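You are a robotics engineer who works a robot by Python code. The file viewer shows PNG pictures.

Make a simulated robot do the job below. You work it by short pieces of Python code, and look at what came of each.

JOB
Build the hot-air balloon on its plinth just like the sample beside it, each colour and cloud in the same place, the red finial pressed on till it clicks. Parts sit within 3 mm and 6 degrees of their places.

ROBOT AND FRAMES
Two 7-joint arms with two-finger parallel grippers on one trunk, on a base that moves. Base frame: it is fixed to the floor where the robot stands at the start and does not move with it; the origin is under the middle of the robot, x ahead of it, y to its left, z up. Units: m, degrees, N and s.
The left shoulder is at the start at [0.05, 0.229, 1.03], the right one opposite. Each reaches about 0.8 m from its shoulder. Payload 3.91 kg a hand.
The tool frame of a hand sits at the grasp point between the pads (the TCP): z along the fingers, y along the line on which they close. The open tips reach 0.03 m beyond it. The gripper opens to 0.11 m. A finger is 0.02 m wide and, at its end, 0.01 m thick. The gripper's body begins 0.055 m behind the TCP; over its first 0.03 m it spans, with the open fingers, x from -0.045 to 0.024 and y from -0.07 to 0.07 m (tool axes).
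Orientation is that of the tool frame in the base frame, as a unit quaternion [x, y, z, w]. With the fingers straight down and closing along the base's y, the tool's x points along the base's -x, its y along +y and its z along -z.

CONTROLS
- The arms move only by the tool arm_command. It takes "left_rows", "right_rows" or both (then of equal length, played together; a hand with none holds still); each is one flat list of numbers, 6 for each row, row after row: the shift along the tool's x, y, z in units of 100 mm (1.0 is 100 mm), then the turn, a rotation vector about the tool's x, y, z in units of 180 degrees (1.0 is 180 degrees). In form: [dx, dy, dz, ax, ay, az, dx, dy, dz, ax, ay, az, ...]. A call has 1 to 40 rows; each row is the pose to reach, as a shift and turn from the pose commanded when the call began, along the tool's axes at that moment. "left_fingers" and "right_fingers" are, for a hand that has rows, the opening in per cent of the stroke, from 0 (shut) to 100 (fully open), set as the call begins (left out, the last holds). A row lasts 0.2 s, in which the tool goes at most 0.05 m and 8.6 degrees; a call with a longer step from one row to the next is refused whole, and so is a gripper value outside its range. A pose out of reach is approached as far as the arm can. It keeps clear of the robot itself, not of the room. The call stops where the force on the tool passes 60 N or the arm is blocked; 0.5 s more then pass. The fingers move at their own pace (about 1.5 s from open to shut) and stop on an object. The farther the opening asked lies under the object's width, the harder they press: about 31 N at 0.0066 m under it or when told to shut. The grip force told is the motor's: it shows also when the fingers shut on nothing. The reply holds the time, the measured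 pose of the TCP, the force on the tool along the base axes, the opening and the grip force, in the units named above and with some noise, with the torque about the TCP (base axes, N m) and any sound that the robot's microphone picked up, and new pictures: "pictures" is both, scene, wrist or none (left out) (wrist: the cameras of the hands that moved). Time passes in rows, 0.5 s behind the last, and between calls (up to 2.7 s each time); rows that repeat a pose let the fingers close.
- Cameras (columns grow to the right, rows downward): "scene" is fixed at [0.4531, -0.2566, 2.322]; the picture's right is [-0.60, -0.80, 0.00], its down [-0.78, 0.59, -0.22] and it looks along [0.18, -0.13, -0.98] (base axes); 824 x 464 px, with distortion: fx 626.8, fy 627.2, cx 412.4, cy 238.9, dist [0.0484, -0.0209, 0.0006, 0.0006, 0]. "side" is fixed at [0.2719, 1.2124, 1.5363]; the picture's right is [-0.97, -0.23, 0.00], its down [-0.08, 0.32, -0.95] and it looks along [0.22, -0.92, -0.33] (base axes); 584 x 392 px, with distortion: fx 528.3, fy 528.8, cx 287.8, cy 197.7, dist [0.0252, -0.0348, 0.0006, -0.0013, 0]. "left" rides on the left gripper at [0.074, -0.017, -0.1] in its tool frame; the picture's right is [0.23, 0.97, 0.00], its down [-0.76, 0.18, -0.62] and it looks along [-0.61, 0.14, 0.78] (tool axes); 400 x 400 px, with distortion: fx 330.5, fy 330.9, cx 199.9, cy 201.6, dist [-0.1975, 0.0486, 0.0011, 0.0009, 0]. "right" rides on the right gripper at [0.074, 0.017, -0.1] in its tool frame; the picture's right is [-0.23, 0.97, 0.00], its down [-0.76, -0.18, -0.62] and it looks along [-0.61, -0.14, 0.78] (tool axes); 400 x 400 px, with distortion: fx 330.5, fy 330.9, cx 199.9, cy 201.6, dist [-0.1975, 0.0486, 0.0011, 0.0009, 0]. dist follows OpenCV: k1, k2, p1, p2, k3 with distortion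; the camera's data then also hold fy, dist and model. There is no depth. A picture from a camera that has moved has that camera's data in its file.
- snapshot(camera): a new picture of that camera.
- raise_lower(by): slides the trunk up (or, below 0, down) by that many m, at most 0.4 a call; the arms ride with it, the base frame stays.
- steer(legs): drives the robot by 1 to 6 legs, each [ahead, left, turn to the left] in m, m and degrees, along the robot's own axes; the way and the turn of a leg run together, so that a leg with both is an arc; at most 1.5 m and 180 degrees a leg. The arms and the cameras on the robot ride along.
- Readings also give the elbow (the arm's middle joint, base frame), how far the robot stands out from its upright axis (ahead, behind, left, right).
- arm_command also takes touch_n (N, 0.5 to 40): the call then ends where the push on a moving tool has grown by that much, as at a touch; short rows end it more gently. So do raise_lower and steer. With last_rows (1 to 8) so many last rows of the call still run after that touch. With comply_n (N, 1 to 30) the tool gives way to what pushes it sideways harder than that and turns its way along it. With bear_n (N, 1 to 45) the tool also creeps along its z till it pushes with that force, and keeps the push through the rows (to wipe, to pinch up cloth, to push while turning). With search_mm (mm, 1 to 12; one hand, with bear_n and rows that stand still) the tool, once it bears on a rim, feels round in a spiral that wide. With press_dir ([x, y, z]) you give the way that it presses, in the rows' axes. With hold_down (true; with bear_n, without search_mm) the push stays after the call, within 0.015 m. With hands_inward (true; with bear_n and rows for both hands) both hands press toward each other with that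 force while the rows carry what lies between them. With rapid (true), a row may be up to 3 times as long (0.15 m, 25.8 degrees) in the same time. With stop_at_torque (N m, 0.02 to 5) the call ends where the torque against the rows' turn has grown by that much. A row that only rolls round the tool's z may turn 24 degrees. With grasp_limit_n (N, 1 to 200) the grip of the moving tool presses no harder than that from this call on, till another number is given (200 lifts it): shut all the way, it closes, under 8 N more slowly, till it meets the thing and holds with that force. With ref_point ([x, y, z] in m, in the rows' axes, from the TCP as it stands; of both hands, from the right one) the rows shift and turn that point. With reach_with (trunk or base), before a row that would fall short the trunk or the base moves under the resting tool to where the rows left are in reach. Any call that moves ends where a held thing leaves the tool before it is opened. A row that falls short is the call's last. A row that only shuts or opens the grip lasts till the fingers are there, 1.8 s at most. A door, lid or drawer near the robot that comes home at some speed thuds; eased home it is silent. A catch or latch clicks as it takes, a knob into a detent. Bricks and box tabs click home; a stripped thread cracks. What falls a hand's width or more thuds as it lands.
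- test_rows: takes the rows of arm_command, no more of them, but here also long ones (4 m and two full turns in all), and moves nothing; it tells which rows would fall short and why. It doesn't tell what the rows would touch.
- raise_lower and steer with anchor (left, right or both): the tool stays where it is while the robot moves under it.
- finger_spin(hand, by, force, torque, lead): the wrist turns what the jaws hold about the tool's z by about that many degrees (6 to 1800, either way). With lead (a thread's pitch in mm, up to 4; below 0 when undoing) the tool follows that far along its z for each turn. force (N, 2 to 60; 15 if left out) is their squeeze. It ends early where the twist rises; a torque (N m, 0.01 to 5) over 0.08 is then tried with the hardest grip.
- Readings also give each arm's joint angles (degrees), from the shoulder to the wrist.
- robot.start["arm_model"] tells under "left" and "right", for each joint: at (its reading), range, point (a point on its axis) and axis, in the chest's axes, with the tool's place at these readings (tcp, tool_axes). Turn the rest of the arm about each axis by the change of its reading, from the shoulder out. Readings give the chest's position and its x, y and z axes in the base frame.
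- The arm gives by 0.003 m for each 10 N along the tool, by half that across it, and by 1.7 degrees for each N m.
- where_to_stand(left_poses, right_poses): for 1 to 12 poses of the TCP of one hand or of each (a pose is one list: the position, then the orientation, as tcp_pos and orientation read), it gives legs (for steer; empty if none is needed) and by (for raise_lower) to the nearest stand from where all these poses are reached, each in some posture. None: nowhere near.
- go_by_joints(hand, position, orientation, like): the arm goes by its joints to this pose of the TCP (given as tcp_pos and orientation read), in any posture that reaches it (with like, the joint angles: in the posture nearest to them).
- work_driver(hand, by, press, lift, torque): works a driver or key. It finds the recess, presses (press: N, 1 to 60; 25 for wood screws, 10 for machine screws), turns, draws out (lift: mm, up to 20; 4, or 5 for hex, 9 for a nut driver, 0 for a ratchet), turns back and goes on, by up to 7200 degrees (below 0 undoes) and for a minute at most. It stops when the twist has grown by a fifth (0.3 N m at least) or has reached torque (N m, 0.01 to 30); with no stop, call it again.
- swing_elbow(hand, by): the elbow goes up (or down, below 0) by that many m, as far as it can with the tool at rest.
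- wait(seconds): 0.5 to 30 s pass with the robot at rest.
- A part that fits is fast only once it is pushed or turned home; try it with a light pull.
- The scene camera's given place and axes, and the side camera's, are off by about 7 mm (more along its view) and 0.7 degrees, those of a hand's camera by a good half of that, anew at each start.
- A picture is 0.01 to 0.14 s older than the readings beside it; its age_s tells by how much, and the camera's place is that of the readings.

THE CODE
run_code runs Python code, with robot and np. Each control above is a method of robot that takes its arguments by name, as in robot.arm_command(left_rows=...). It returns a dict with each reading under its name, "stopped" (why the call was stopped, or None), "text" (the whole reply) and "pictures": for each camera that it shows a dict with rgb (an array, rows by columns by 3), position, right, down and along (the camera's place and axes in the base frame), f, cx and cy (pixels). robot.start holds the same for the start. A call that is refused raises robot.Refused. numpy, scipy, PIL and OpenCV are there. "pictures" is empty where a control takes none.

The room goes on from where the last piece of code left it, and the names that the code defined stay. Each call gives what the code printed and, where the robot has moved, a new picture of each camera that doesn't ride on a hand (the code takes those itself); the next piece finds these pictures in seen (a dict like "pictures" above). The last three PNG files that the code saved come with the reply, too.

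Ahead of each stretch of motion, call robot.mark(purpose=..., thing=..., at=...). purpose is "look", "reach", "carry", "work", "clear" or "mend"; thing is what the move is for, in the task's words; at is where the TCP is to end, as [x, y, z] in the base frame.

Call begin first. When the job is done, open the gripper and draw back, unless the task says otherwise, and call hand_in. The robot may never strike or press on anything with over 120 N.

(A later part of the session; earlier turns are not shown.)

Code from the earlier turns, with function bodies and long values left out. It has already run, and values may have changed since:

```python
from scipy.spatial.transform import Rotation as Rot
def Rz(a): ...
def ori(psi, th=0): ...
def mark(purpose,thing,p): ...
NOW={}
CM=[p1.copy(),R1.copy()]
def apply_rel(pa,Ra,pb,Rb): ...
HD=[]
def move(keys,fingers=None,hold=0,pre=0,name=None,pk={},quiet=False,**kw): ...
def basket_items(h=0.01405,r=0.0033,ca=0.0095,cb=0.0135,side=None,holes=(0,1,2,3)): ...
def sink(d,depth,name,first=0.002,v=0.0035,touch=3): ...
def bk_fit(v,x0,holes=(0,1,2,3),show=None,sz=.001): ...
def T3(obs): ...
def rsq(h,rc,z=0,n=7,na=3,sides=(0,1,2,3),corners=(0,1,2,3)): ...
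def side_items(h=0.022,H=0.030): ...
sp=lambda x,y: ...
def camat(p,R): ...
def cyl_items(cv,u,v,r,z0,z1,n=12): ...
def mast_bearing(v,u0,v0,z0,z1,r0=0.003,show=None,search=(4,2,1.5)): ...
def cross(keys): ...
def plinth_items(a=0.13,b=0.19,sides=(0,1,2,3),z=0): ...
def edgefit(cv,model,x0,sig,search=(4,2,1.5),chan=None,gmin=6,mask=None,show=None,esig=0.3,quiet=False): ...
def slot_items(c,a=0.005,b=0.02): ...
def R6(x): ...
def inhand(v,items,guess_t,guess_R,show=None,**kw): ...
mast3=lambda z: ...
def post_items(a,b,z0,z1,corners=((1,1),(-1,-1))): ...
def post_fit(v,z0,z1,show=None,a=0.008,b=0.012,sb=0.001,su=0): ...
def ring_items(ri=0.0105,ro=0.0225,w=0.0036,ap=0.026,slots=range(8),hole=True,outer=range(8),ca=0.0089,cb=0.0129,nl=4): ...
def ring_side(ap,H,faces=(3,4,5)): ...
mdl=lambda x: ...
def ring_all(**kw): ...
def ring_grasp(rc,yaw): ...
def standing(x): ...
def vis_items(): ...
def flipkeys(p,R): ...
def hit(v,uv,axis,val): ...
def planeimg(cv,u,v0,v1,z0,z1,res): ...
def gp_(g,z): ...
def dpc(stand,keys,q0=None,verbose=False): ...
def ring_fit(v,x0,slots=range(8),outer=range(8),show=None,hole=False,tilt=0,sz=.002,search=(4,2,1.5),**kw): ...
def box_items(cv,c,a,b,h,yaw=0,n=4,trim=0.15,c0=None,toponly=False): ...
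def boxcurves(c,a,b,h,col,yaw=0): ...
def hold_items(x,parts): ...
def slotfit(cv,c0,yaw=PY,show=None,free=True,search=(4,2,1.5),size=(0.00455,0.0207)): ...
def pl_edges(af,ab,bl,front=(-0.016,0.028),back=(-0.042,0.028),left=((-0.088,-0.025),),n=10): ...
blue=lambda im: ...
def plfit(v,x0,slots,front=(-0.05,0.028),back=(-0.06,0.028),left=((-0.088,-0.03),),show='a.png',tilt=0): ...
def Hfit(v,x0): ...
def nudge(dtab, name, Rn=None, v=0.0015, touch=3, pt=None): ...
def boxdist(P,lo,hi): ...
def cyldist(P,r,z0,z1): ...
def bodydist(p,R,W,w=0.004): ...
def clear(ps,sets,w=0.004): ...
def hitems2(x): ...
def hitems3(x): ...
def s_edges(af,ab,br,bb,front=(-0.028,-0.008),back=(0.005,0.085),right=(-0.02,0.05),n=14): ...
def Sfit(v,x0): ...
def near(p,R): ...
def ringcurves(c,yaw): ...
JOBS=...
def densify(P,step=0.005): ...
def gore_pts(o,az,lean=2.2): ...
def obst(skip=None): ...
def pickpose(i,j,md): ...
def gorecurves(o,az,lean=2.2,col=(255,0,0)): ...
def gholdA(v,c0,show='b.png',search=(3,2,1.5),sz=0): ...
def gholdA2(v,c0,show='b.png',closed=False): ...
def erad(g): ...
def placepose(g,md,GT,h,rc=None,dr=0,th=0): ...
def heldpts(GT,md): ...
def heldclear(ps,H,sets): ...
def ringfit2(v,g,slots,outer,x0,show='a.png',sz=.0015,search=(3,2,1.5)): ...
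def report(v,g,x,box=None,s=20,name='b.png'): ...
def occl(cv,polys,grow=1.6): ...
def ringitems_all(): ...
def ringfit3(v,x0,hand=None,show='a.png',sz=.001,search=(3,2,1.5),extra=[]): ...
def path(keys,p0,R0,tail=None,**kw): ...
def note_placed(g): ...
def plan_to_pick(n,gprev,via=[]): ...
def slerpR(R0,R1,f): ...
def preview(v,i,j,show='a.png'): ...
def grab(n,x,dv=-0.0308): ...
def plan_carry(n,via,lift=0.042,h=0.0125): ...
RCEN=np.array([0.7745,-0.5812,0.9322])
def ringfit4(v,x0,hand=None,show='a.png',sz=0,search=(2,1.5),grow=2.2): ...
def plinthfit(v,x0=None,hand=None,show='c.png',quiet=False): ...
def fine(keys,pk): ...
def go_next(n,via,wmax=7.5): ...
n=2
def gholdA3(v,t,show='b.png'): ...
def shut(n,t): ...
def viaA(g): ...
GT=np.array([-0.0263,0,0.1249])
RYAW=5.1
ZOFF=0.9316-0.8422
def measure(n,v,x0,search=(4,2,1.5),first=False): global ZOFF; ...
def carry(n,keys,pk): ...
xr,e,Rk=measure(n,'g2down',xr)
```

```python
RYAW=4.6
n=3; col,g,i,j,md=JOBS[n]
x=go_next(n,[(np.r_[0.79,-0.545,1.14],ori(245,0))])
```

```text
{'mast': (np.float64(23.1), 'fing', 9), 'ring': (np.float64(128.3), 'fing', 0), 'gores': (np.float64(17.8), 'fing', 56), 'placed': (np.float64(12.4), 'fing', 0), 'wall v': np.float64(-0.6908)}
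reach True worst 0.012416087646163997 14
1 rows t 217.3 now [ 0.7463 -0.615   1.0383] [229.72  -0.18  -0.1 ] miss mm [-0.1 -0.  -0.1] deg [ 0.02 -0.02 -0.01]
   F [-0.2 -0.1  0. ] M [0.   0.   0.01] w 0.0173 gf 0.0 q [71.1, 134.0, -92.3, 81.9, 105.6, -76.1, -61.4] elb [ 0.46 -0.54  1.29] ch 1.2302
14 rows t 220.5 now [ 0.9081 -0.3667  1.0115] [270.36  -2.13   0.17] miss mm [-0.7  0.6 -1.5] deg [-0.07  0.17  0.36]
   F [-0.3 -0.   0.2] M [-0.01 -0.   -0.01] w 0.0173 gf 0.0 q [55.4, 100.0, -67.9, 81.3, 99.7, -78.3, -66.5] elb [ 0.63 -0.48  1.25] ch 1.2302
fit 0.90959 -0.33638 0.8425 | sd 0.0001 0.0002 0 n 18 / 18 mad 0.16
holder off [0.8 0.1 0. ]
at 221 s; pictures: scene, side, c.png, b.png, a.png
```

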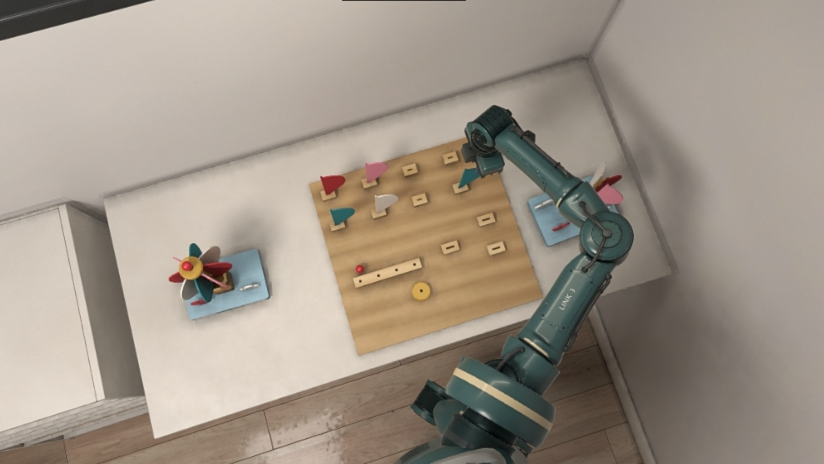

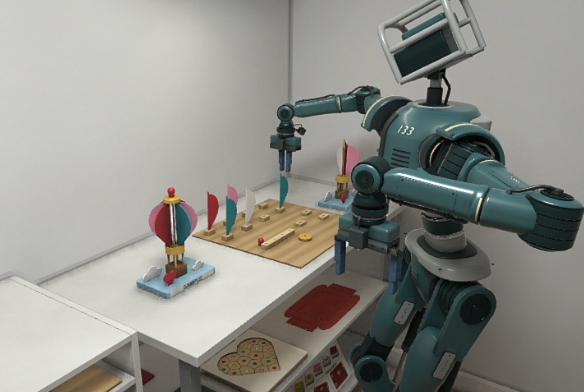

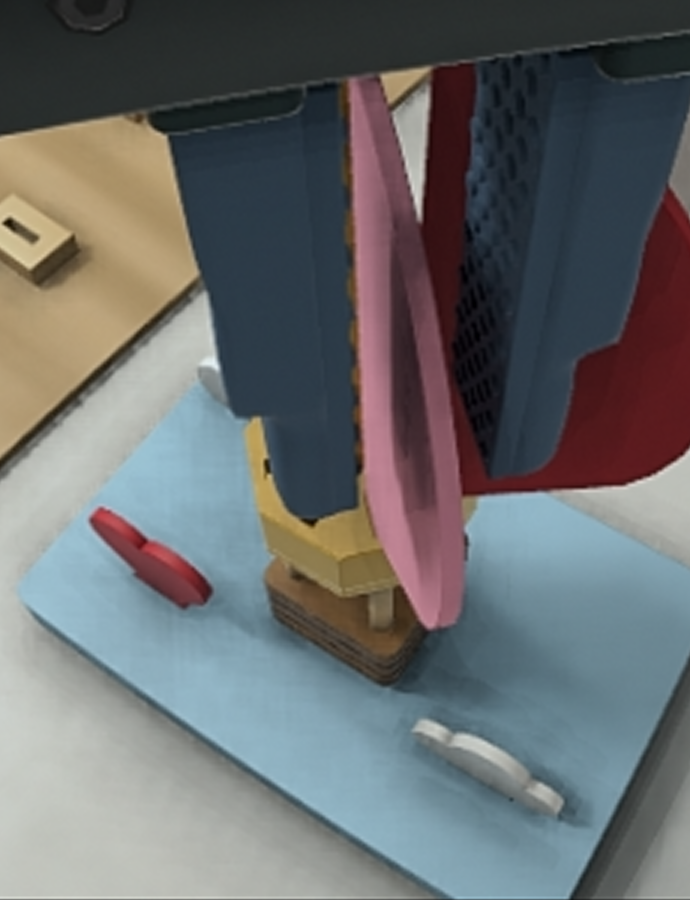

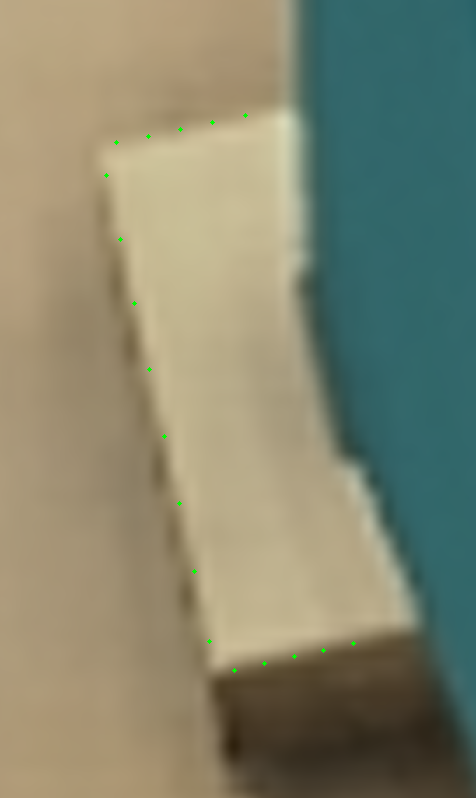

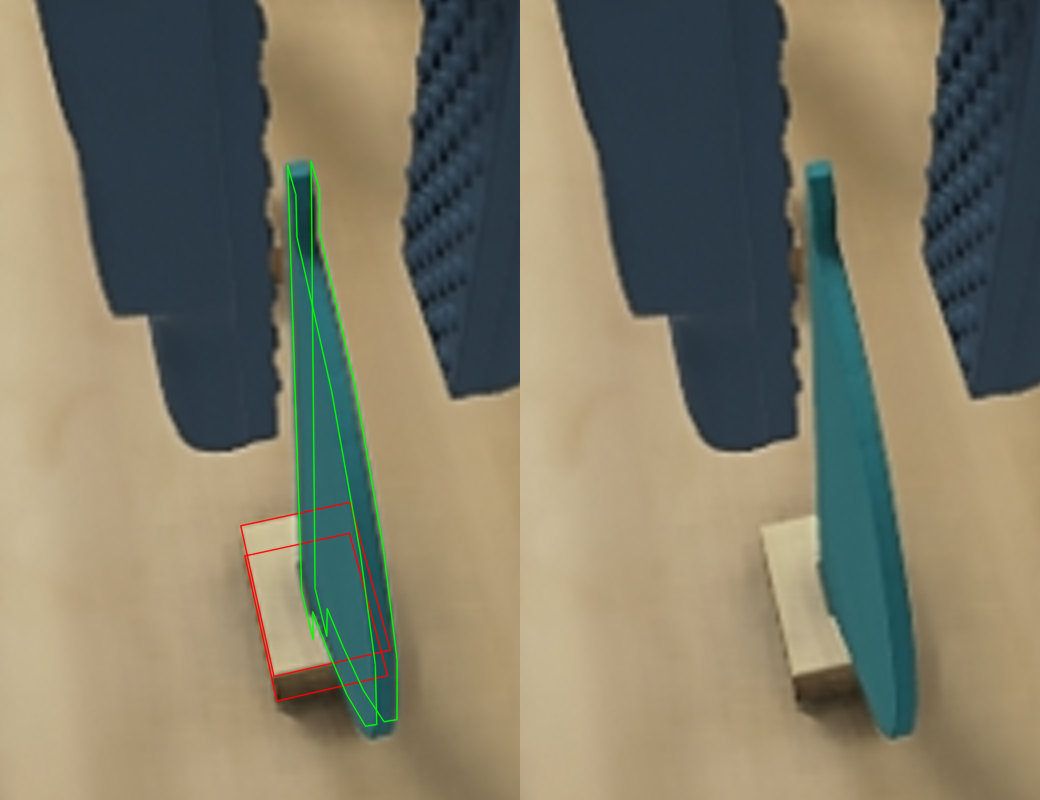

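```python
OFFP=np.array([0.0009,0.0002,0.0003])
OFFR=Rot.from_rotvec(np.mean([Rot.from_matrix(h['R']@h['cR'].T).as_rotvec() for h in HD[-24:] if h['name'][2:] in('hov','mid','mid2','down')],0)).as_matrix(); print(Rot.from_matrix(OFFR).as_rotvec(degrees=True))
RCEN=np.array([0.7745,-0.5816,0.9320])
def trust(): NOW['p'],NOW['R']=CM[0]+OFFP,OFFR@CM[1]
def ecmd(Rk): return Rk.T@(CM[0]+OFFP+OFFR@CM[1]@GT-RCEN)-[0.017,0,0]
t=grab(n,x)
if t is not None and abs(t[1])<0.0025 and abs(t[0]+0.027)<0.004:
    GT=shut(n,t); print(NOW['p']-CM[0]-OFFP); trust()
    keys,pk=plan_carry(n,[(np.r_[0.86,-0.40,1.06],ori(252,-1)),(np.r_[0.735,-0.50,1.085],ori(200,0)),(np.r_[0.712,-0.545,1.083],ori(186,0)),viaA(g)],h=0.0105)
```

```text
[ 0.0018 -0.0926 -0.2031]
10 rows t 223.7 now [ 0.91   -0.3672  0.9505] [269.98  -2.05  -0.17] miss mm [ 0.4 -0.   1.5] deg [-0.15 -0.17 -0.02]
   F [-1.1  0.7 -0.7] M [ 0.02 -0.02  0.  ] w 0.0173 gf 0.1 q [51.2, 96.9, -74.0, 78.9, 101.0, -67.8, -67.1] elb [ 0.64 -0.47  1.25] ch 1.2302
fit 0.90914 -0.3364 0.8425 | sd 8e-05 8e-05 0 n 17 / 17 mad 0.09
holder in tool [-26.9449   1.1604 108.9926]
3 rows t 224.7 now [ 0.909  -0.3692  0.9492] [269.87  -2.05  -0.26] miss mm [-0.2 -2.  -1.3] deg [-0.   -0.09 -0.11]
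   F [-0.4  0.3  0. ] M [0.01 0.04 0.02] w 0.002 gf 31.1 q [51.2, 97.0, -74.0, 79.2, 100.9, -67.7, -66.9] elb [ 0.65 -0.47  1.24] ch 1.2302
fit 0.90915 -0.33855 0.8425 | sd 8e-05 7e-05 0 n 17 / 17 mad 0.05
holder in tool [-26.8305   0.3506 107.7163]
fit 0.9093 -0.33732 0.83974 | sd 8e-05 0.0005 0.0009 n 21 / 21 mad 0.04
g3grip holder in tool [-27.9599   0.2218 110.517 ]
GT [-26.9319   0.     124.6117]
[ 0.0014 -0.0023 -0.0004]
{'mast': (np.float64(34.7), 'fing', 95), 'ring': (np.float64(98.5), 'fing', 115), 'gores': (np.float64(166.6), 'block', 0), 'placed': (np.float64(12.5), 'fing', 115), 'wall v': np.float64(-0.647)}
held {'mast': (11.7, 98, 116), 'ring': (4.4, 115, 116), 'gores': (153.3, 15, 116), 'placed': (8.7, 103, 116)}
23 rows: every row is in reach
[[0.0, 0.0, 4.1], [0.0, 0.0, 16.3], [-0.8, -0.6, 36.6], [-12.9, -9.0, 60.5]] [[-12.6, 51.5, 16.4], [-16.3, 23.8, 15.7], [-8.7, 6.0, 11.1], [-1.4, -0.1, 3.8], [0.0, 0.0, 0.0], [0.0, 0.0, -2.0]]
at 225 s; pictures: scene, side, a.png, b.png, c.png
```

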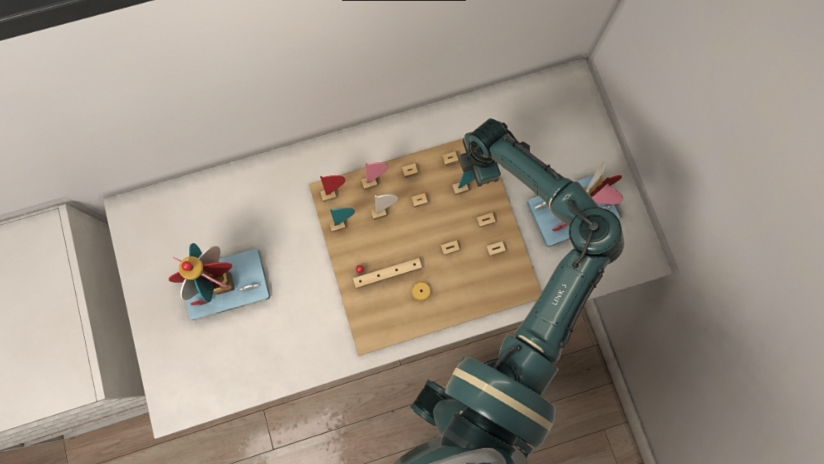

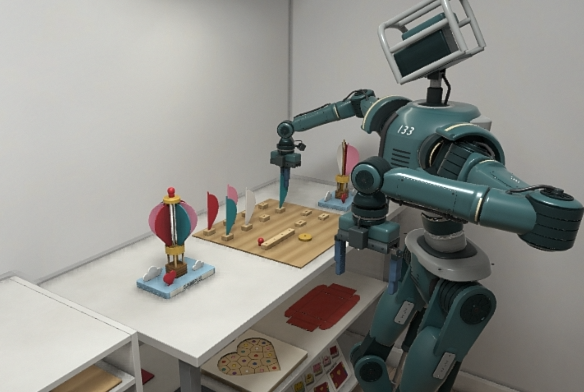

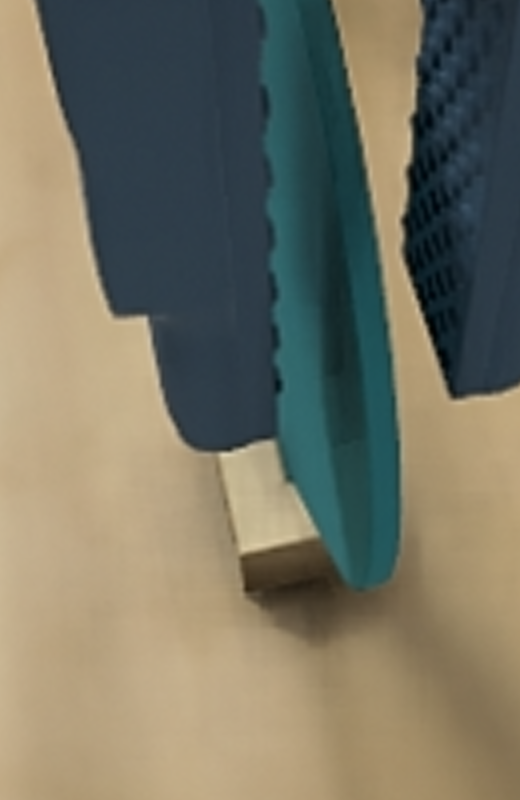

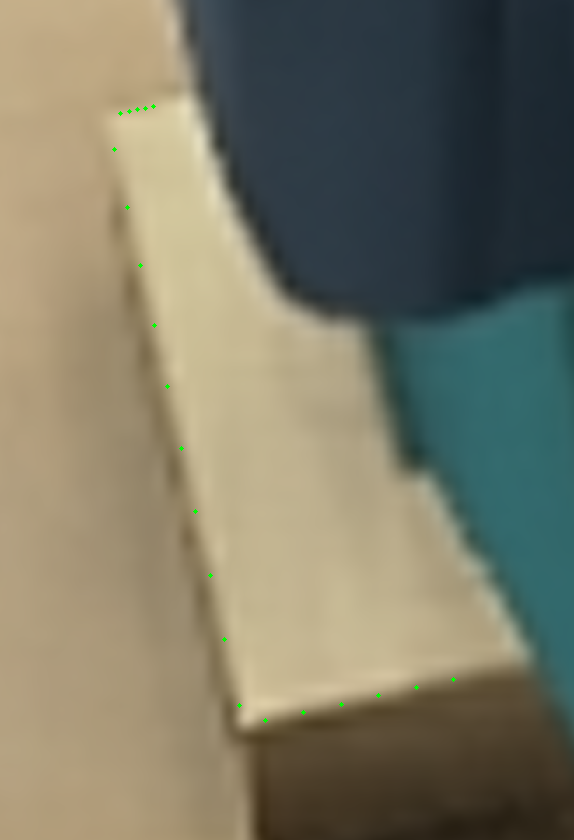

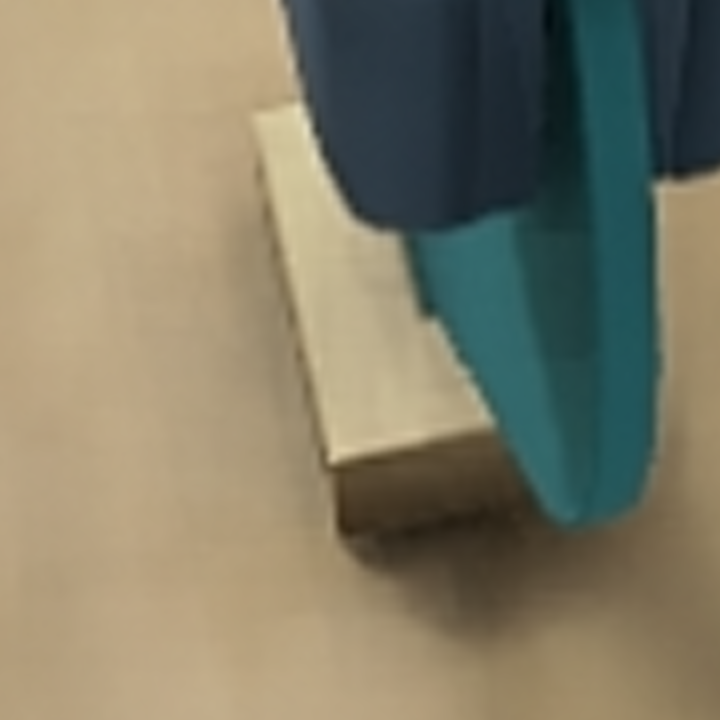

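```python
xr,e,Rk=carry(n,keys,pk); print('by command',np.round(ecmd(Rk)*1000,2))
```

```text
23 rows t 229.6 now [ 0.733  -0.5864  1.0602] [184.65   0.04   0.08] miss mm [ 2.6 -1.2 -0.4] deg [0.07 0.04 0.05]
   F [0.5 1.2 1.1] M [-0.01 -0.04  0.04] w 0.002 gf 31.1 q [61.1, 138.5, -88.8, 90.7, 112.1, -72.2, -13.2] elb [ 0.45 -0.53  1.34] ch 1.2274
fit 0.80533 -0.52247 0.84195 4.1267 | sd 8e-05 8e-05 0.0002 0.05 n 85 / 132 mad 0.09
fit 0.77588 -0.58257 0.9322 4.441 | sd 0.0001 6e-05 0 0.3 n 49 / 128 mad 0.05
fit 0.77587 -0.58256 0.93222 4.453 | sd 0.0005 7e-05 0.001 0.3 n 49 / 128 mad 0.05
ZOFF 0.089860204295373
fit 0.77608 -0.58258 0.93181 4.4433 | sd 0.0001 6e-05 0 0.3 n 49 / 128 mad 0.05
tab - slot (radial, tangential, height) [-0.63  0.21  3.79] yaw err 0.21 lean out -0.04 side 0.08
by command [-0.6   0.74  4.29]
at 230 s; pictures: scene, side, c.png, a.png, b.png
```

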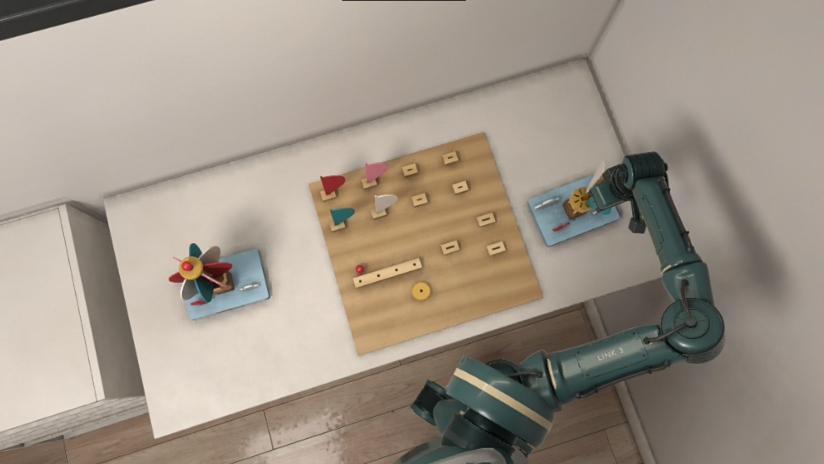

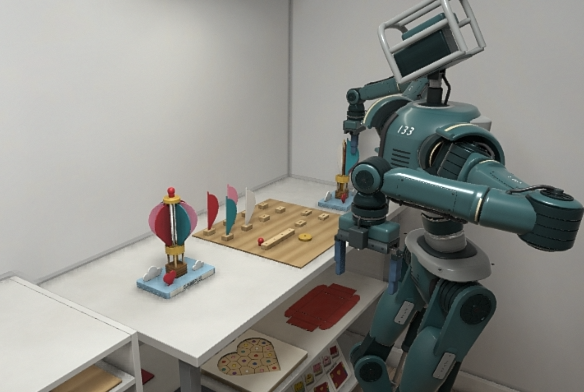

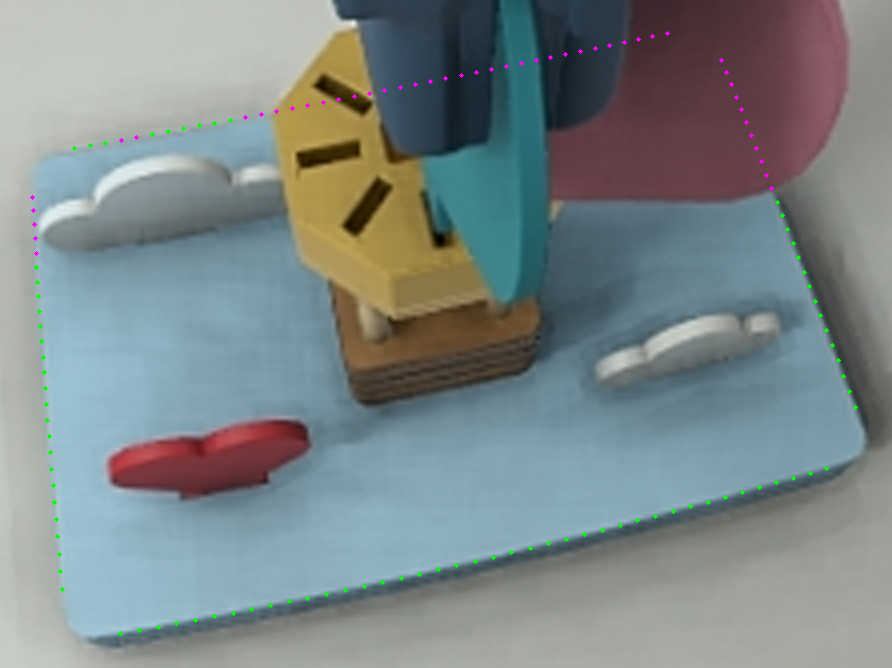

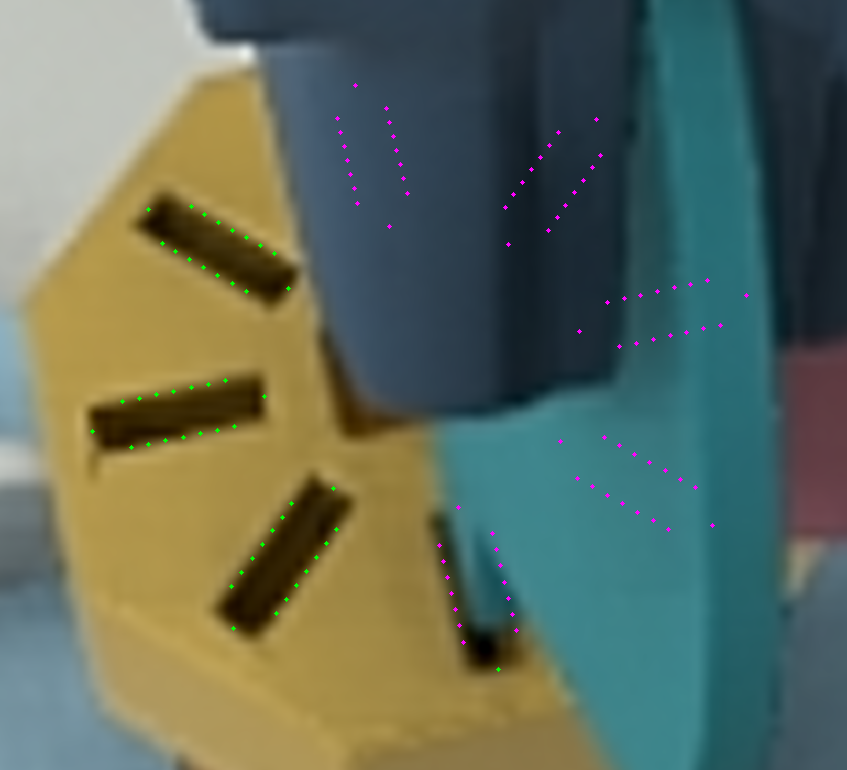

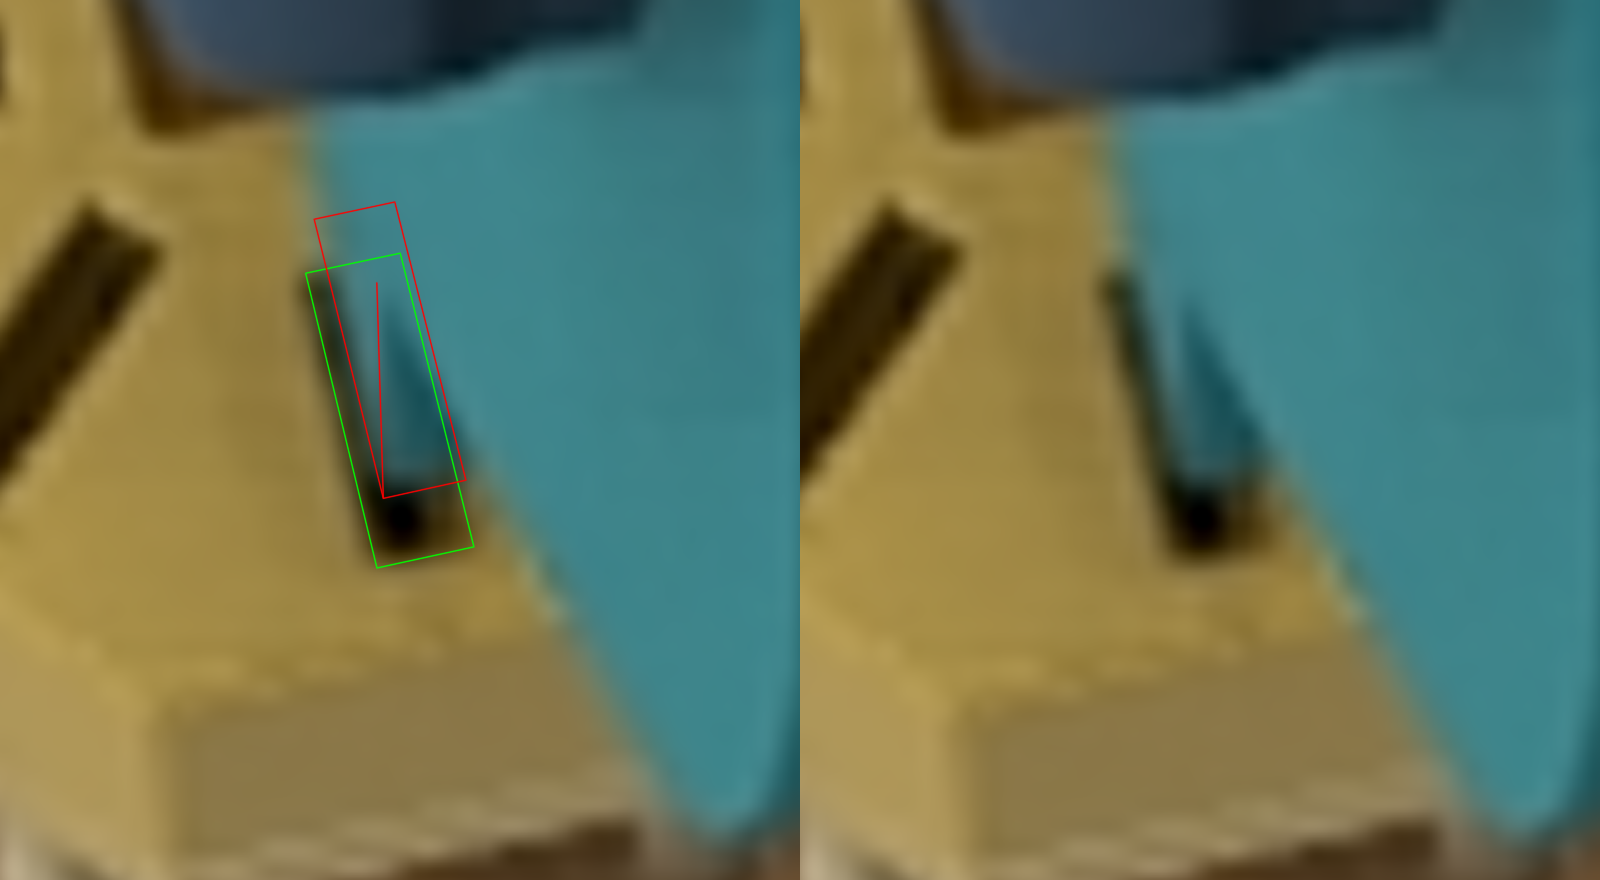

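```python
def trust(): NOW['p'],NOW['R']=CM[0]+OFFP,CM[1].copy()
def gsink(n,e,Rk,name,w=0.6):
    d=-(w*e+(1-w)*ecmd(Rk))+[0.0001,-0.00005,0]; d[2]=0; print('correction',np.round(d*1000,2))
    return sink(Rk@d,e[2]+0.0194,name,first=min(0.0015,max(0.0003,e[2]-0.0015)),v=0.0025,touch=2.5)
r=gsink(n,e,Rk,'g3down')
xr,e,Rk=measure(n,'g3down',xr)
```

```text
correction [ 0.72 -0.47  0.  ]
11 rows t 230.9 now [ 0.7312 -0.5851  1.0577] [184.65   0.02   0.05] miss mm [-1.1  0.9 20.6] deg [-0.02 -0.02 -0.  ]
   F [0.  0.2 0.5] M [ 0.02 -0.02 -0.02] w 0.002 gf 31.4 q [61.3, 138.5, -89.4, 91.2, 111.9, -71.6, -12.8] elb [ 0.45 -0.52  1.34] ch 1.2273
    ["stopped in row 4 (right hand): the force on the tool changed by as much as was asked; the commanded pose now lies on the row's line, as far along as the tool got"]
fit 0.80441 -0.52273 0.8434 4.1076 | sd 8e-05 8e-05 0.0002 0.05 n 88 / 132 mad 0.1
fit 0.77534 -0.5829 0.93326 4.5874 | sd 0.0001 6e-05 0 0.4 n 45 / 128 mad 0.06
tab - slot (radial, tangential, height) [ 0.27 -1.5  -0.21] yaw err 0.06 lean out -0.02 side 0.05
at 231 s; pictures: scene, side, c.png, a.png, b.png
```

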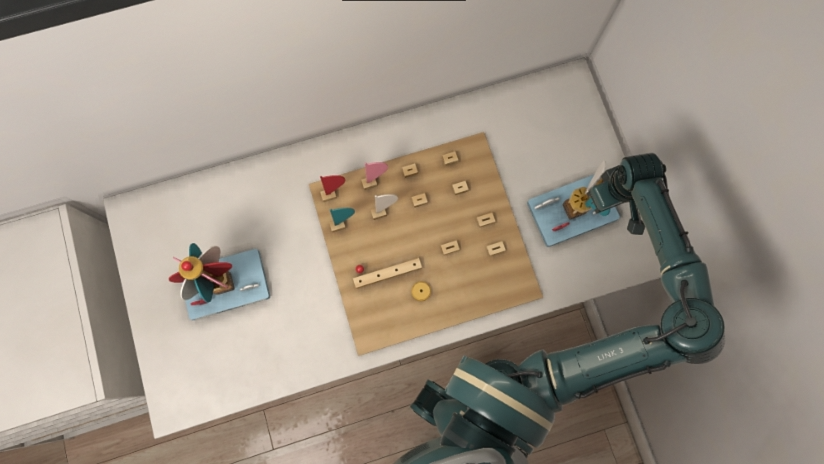

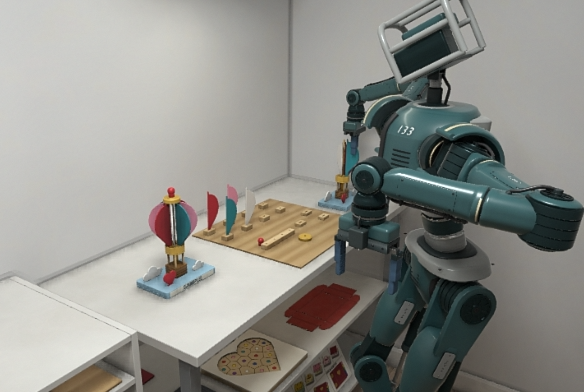

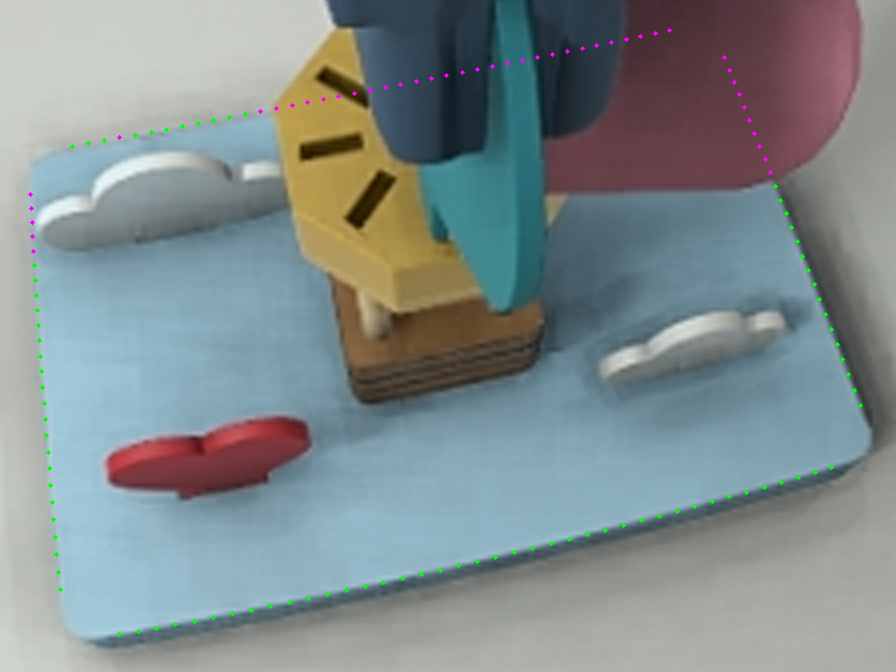

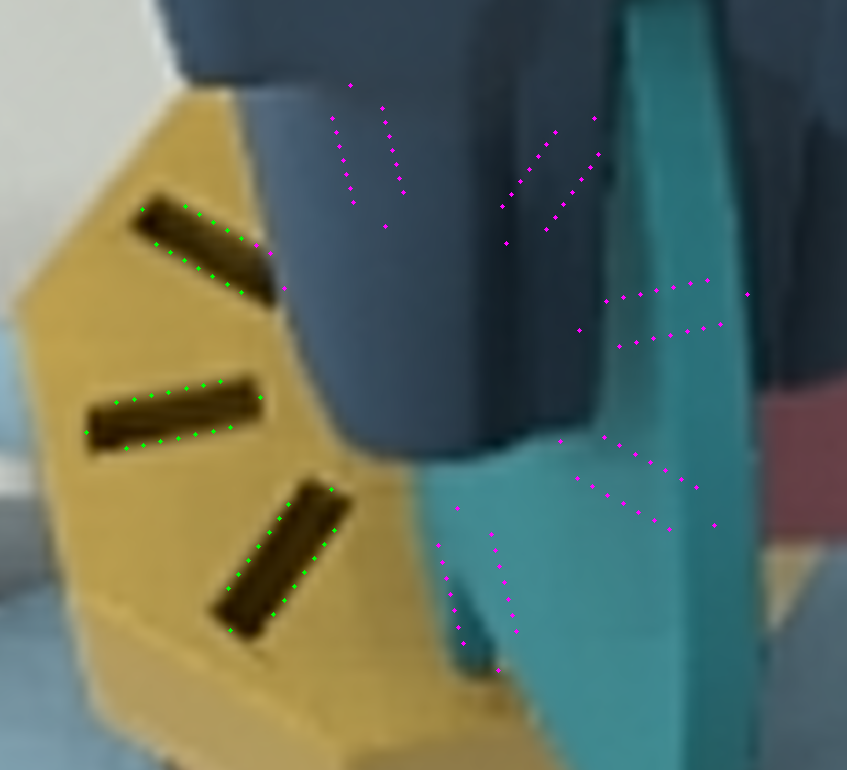

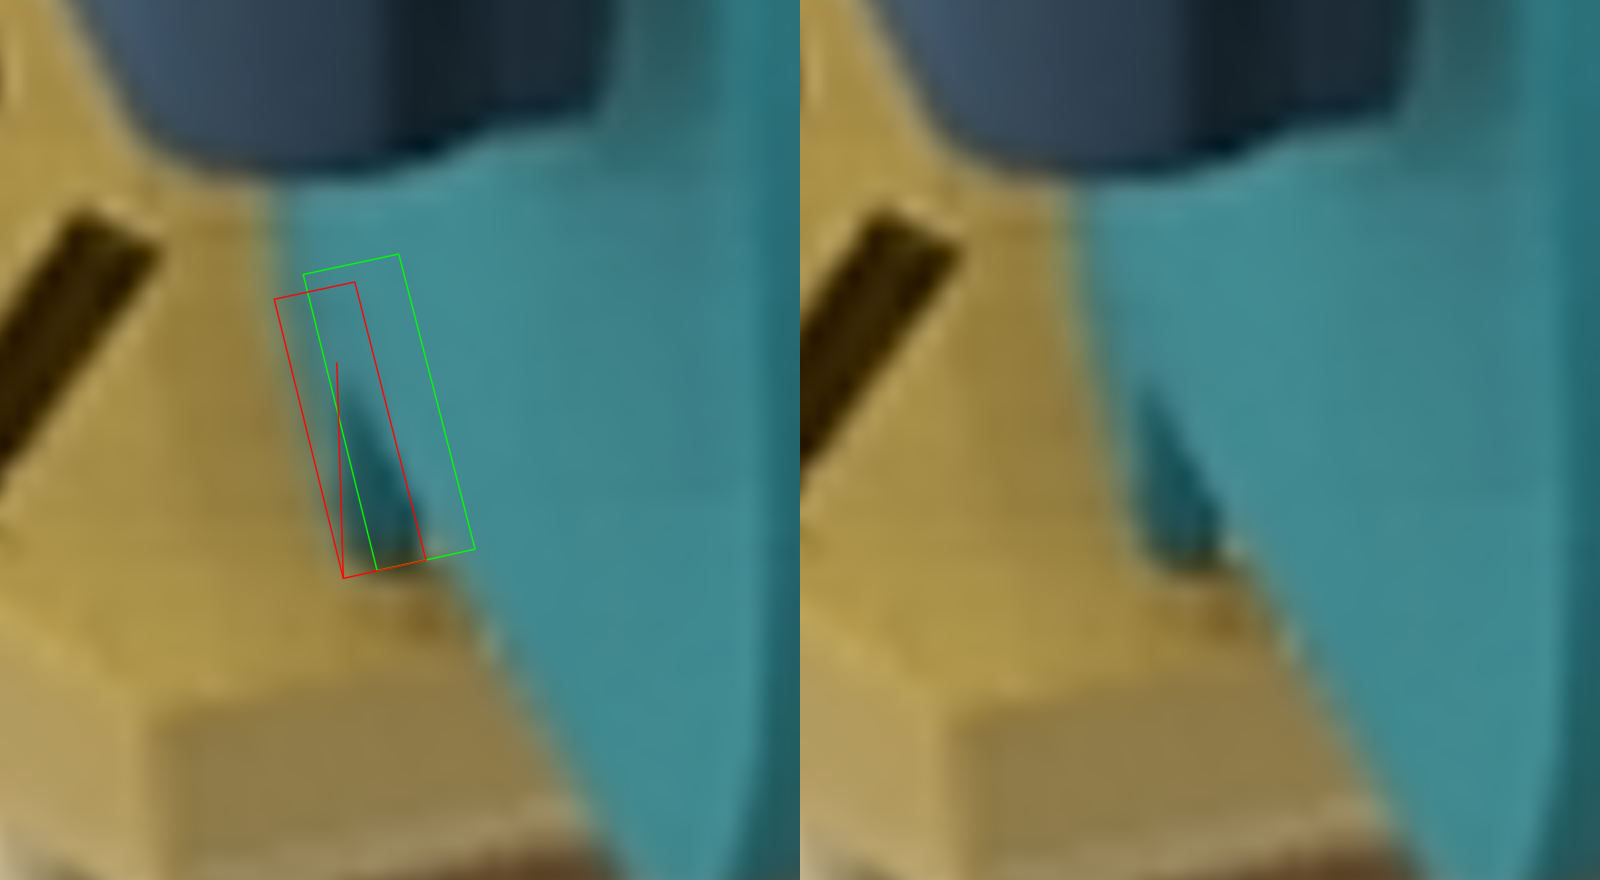

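```python
def fixCM():
    h,hp=HD[-1],HD[-2]; CM[0],CM[1]=hp['cp'].copy(),hp['cR'].copy()
    pe,Re=h['path'][-1]; pe=np.r_[pe[:2],h['p'][2]]; apply_rel(h['p0'],h['R0'],pe,Re); h['cp'],h['cR']=CM[0].copy(),CM[1].copy()
fixCM(); print(np.round(ecmd(Rk)*1000,2))
def rows_move(ps,name,**kw):
    global path
    keep=path; path=lambda *a,**k: ps
    try: return move([ps[-1]],name=name,**kw)
    finally: path=keep
def slide_in(d,Rk,depth,name,touch=3):
    p,R=NOW['p'],NOW['R']; d=Rk@np.array([d[0],d[1],0])
    ps=[(p+d*f-[0,0,z],R) for f,z in((0.35,0.0001),(0.7,0.00025),(1,0.0005),(1,0.001),(1,0.002))]+[(p+d-[0,0,z],R) for z in np.linspace(0.002,depth,8)[1:]]
    return rows_move(ps,name,touch_n=touch)
r=slide_in([-0.0001,0.00105],Rk,0.019,'g3down2')
xr,e,Rk=measure(n,'g3down2',xr)
```

```text
[0.12 0.23 1.73]
12 rows t 232.8 now [ 0.7319 -0.5864  1.057 ] [184.73   0.01  -0.01] miss mm [ 0.5 -0.3 18.3] deg [-0.06 -0.01  0.08]
   F [0.6 0.6 0.4] M [-0.04 -0.01  0.  ] w 0.002 gf 31.3 q [61.4, 138.2, -89.5, 90.6, 111.9, -71.7, -13.2] elb [ 0.45 -0.53  1.33] ch 1.2273
    ["stopped in row 7 (right hand): the force on the tool changed by as much as was asked; the commanded pose now lies on the row's line, as far along as the tool got"]
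fit 0.80433 -0.52229 0.84305 4.1943 | sd 8e-05 8e-05 0.0002 0.05 n 83 / 132 mad 0.08
fit 0.77528 -0.58241 0.93291 5.2734 | sd 0.0001 6e-05 0 0.4 n 48 / 128 mad 0.05
tab - slot (radial, tangential, height) [-0.39  0.28 -0.52] yaw err -0.54 lean out -0.01 side -0.01
at 233 s; pictures: scene, side, c.png, a.png, b.png
```

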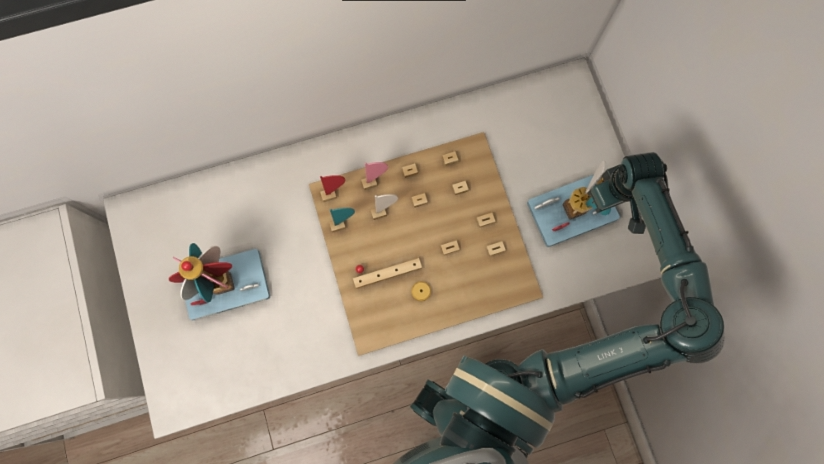

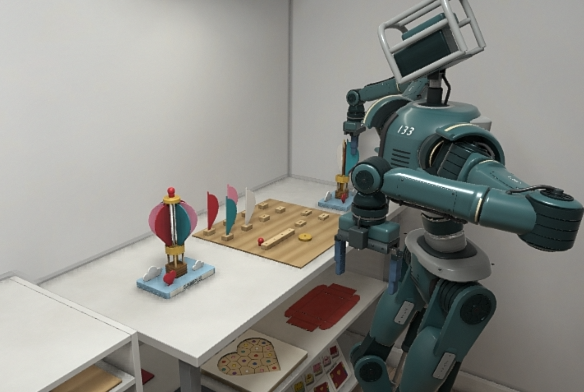

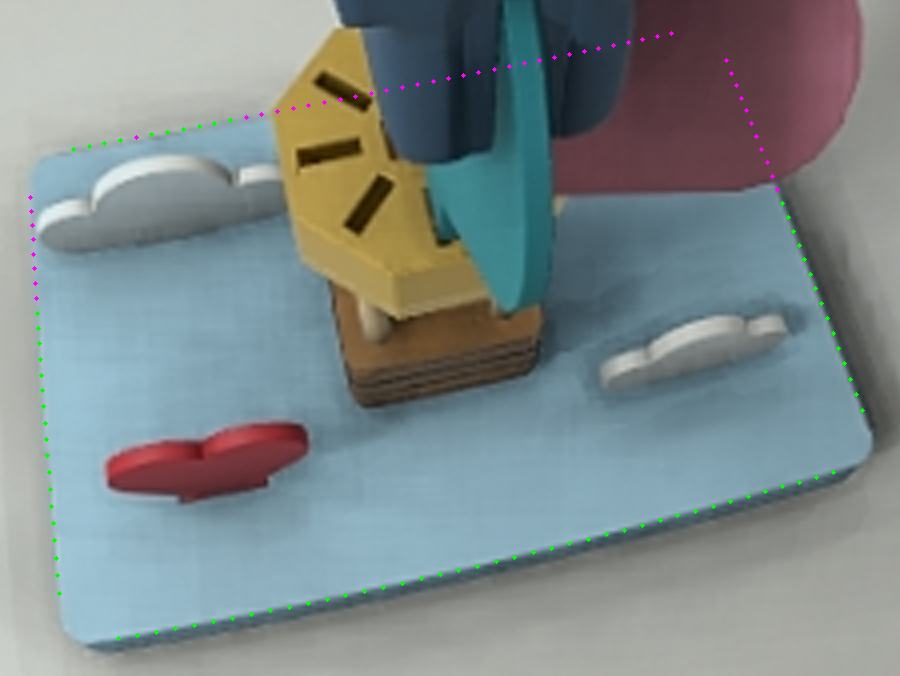

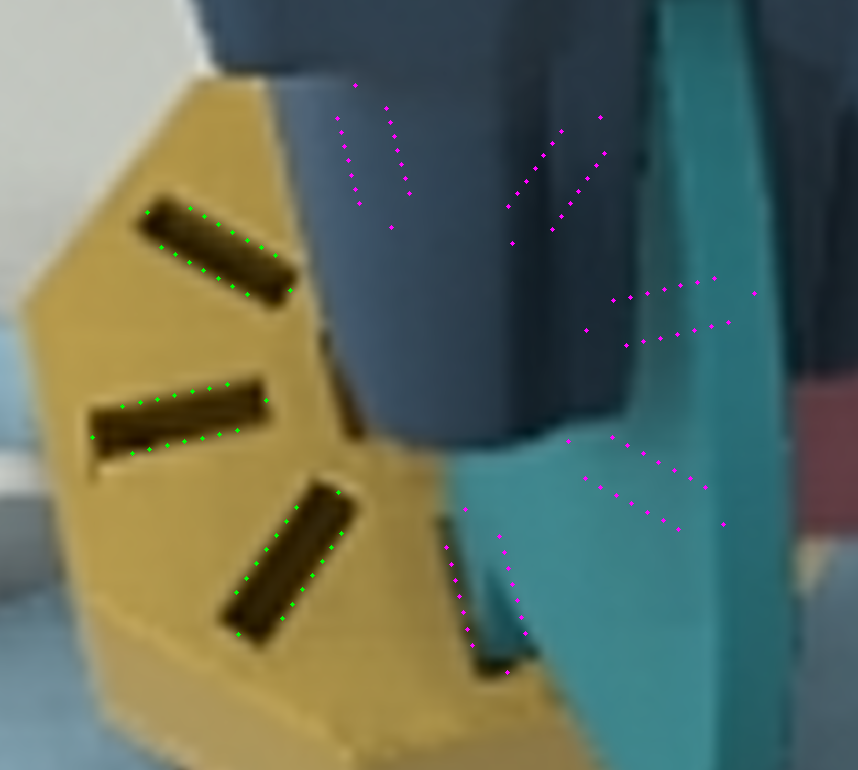

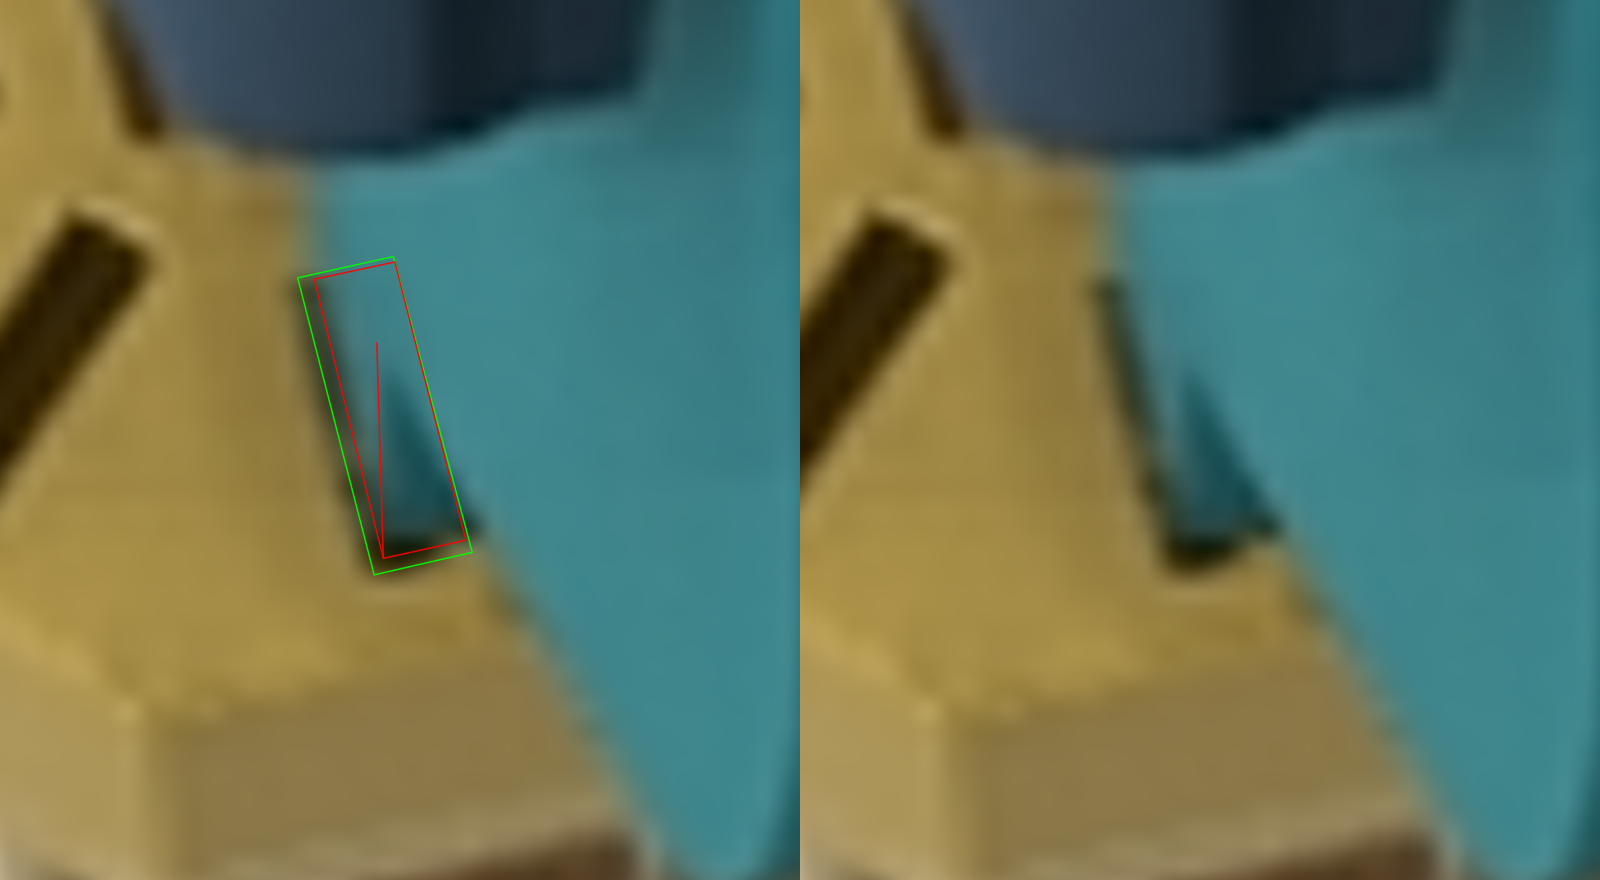

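```python
fixCM()
r=slide_in([0.0005,-0.00005],Rk,0.0188,'g3down3',touch=4)
if r['stopped']: fixCM()
xr,e,Rk=measure(n,'g3down3',xr)
```

```text
12 rows t 235.4 now [ 0.7336 -0.5864  1.0384] [184.68  -0.04  -0.02] miss mm [2.1 0.  0.2] deg [-0.01 -0.05 -0.05]
   F [-0.2 -0.2  3.4] M [ 0.03 -0.01  0.01] w 0.002 gf 31.0 q [62.5, 137.3, -92.3, 90.8, 111.0, -69.3, -12.8] elb [ 0.45 -0.53  1.33] ch 1.2274
fit 0.80627 -0.5224 0.84193 4.1703 | sd 8e-05 7e-05 0.0002 0.05 n 89 / 132 mad 0.11
fit 0.77717 -0.58237 0.93179 5.414 | sd 0.0002 6e-05 0 0.4 n 42 / 128 mad 0.06
tab - slot (radial, tangential, height) [ -0.23   0.28 -18.02] yaw err -0.74 lean out 0.04 side -0.03
at 235 s; pictures: scene, side, c.png, a.png, b.png
```

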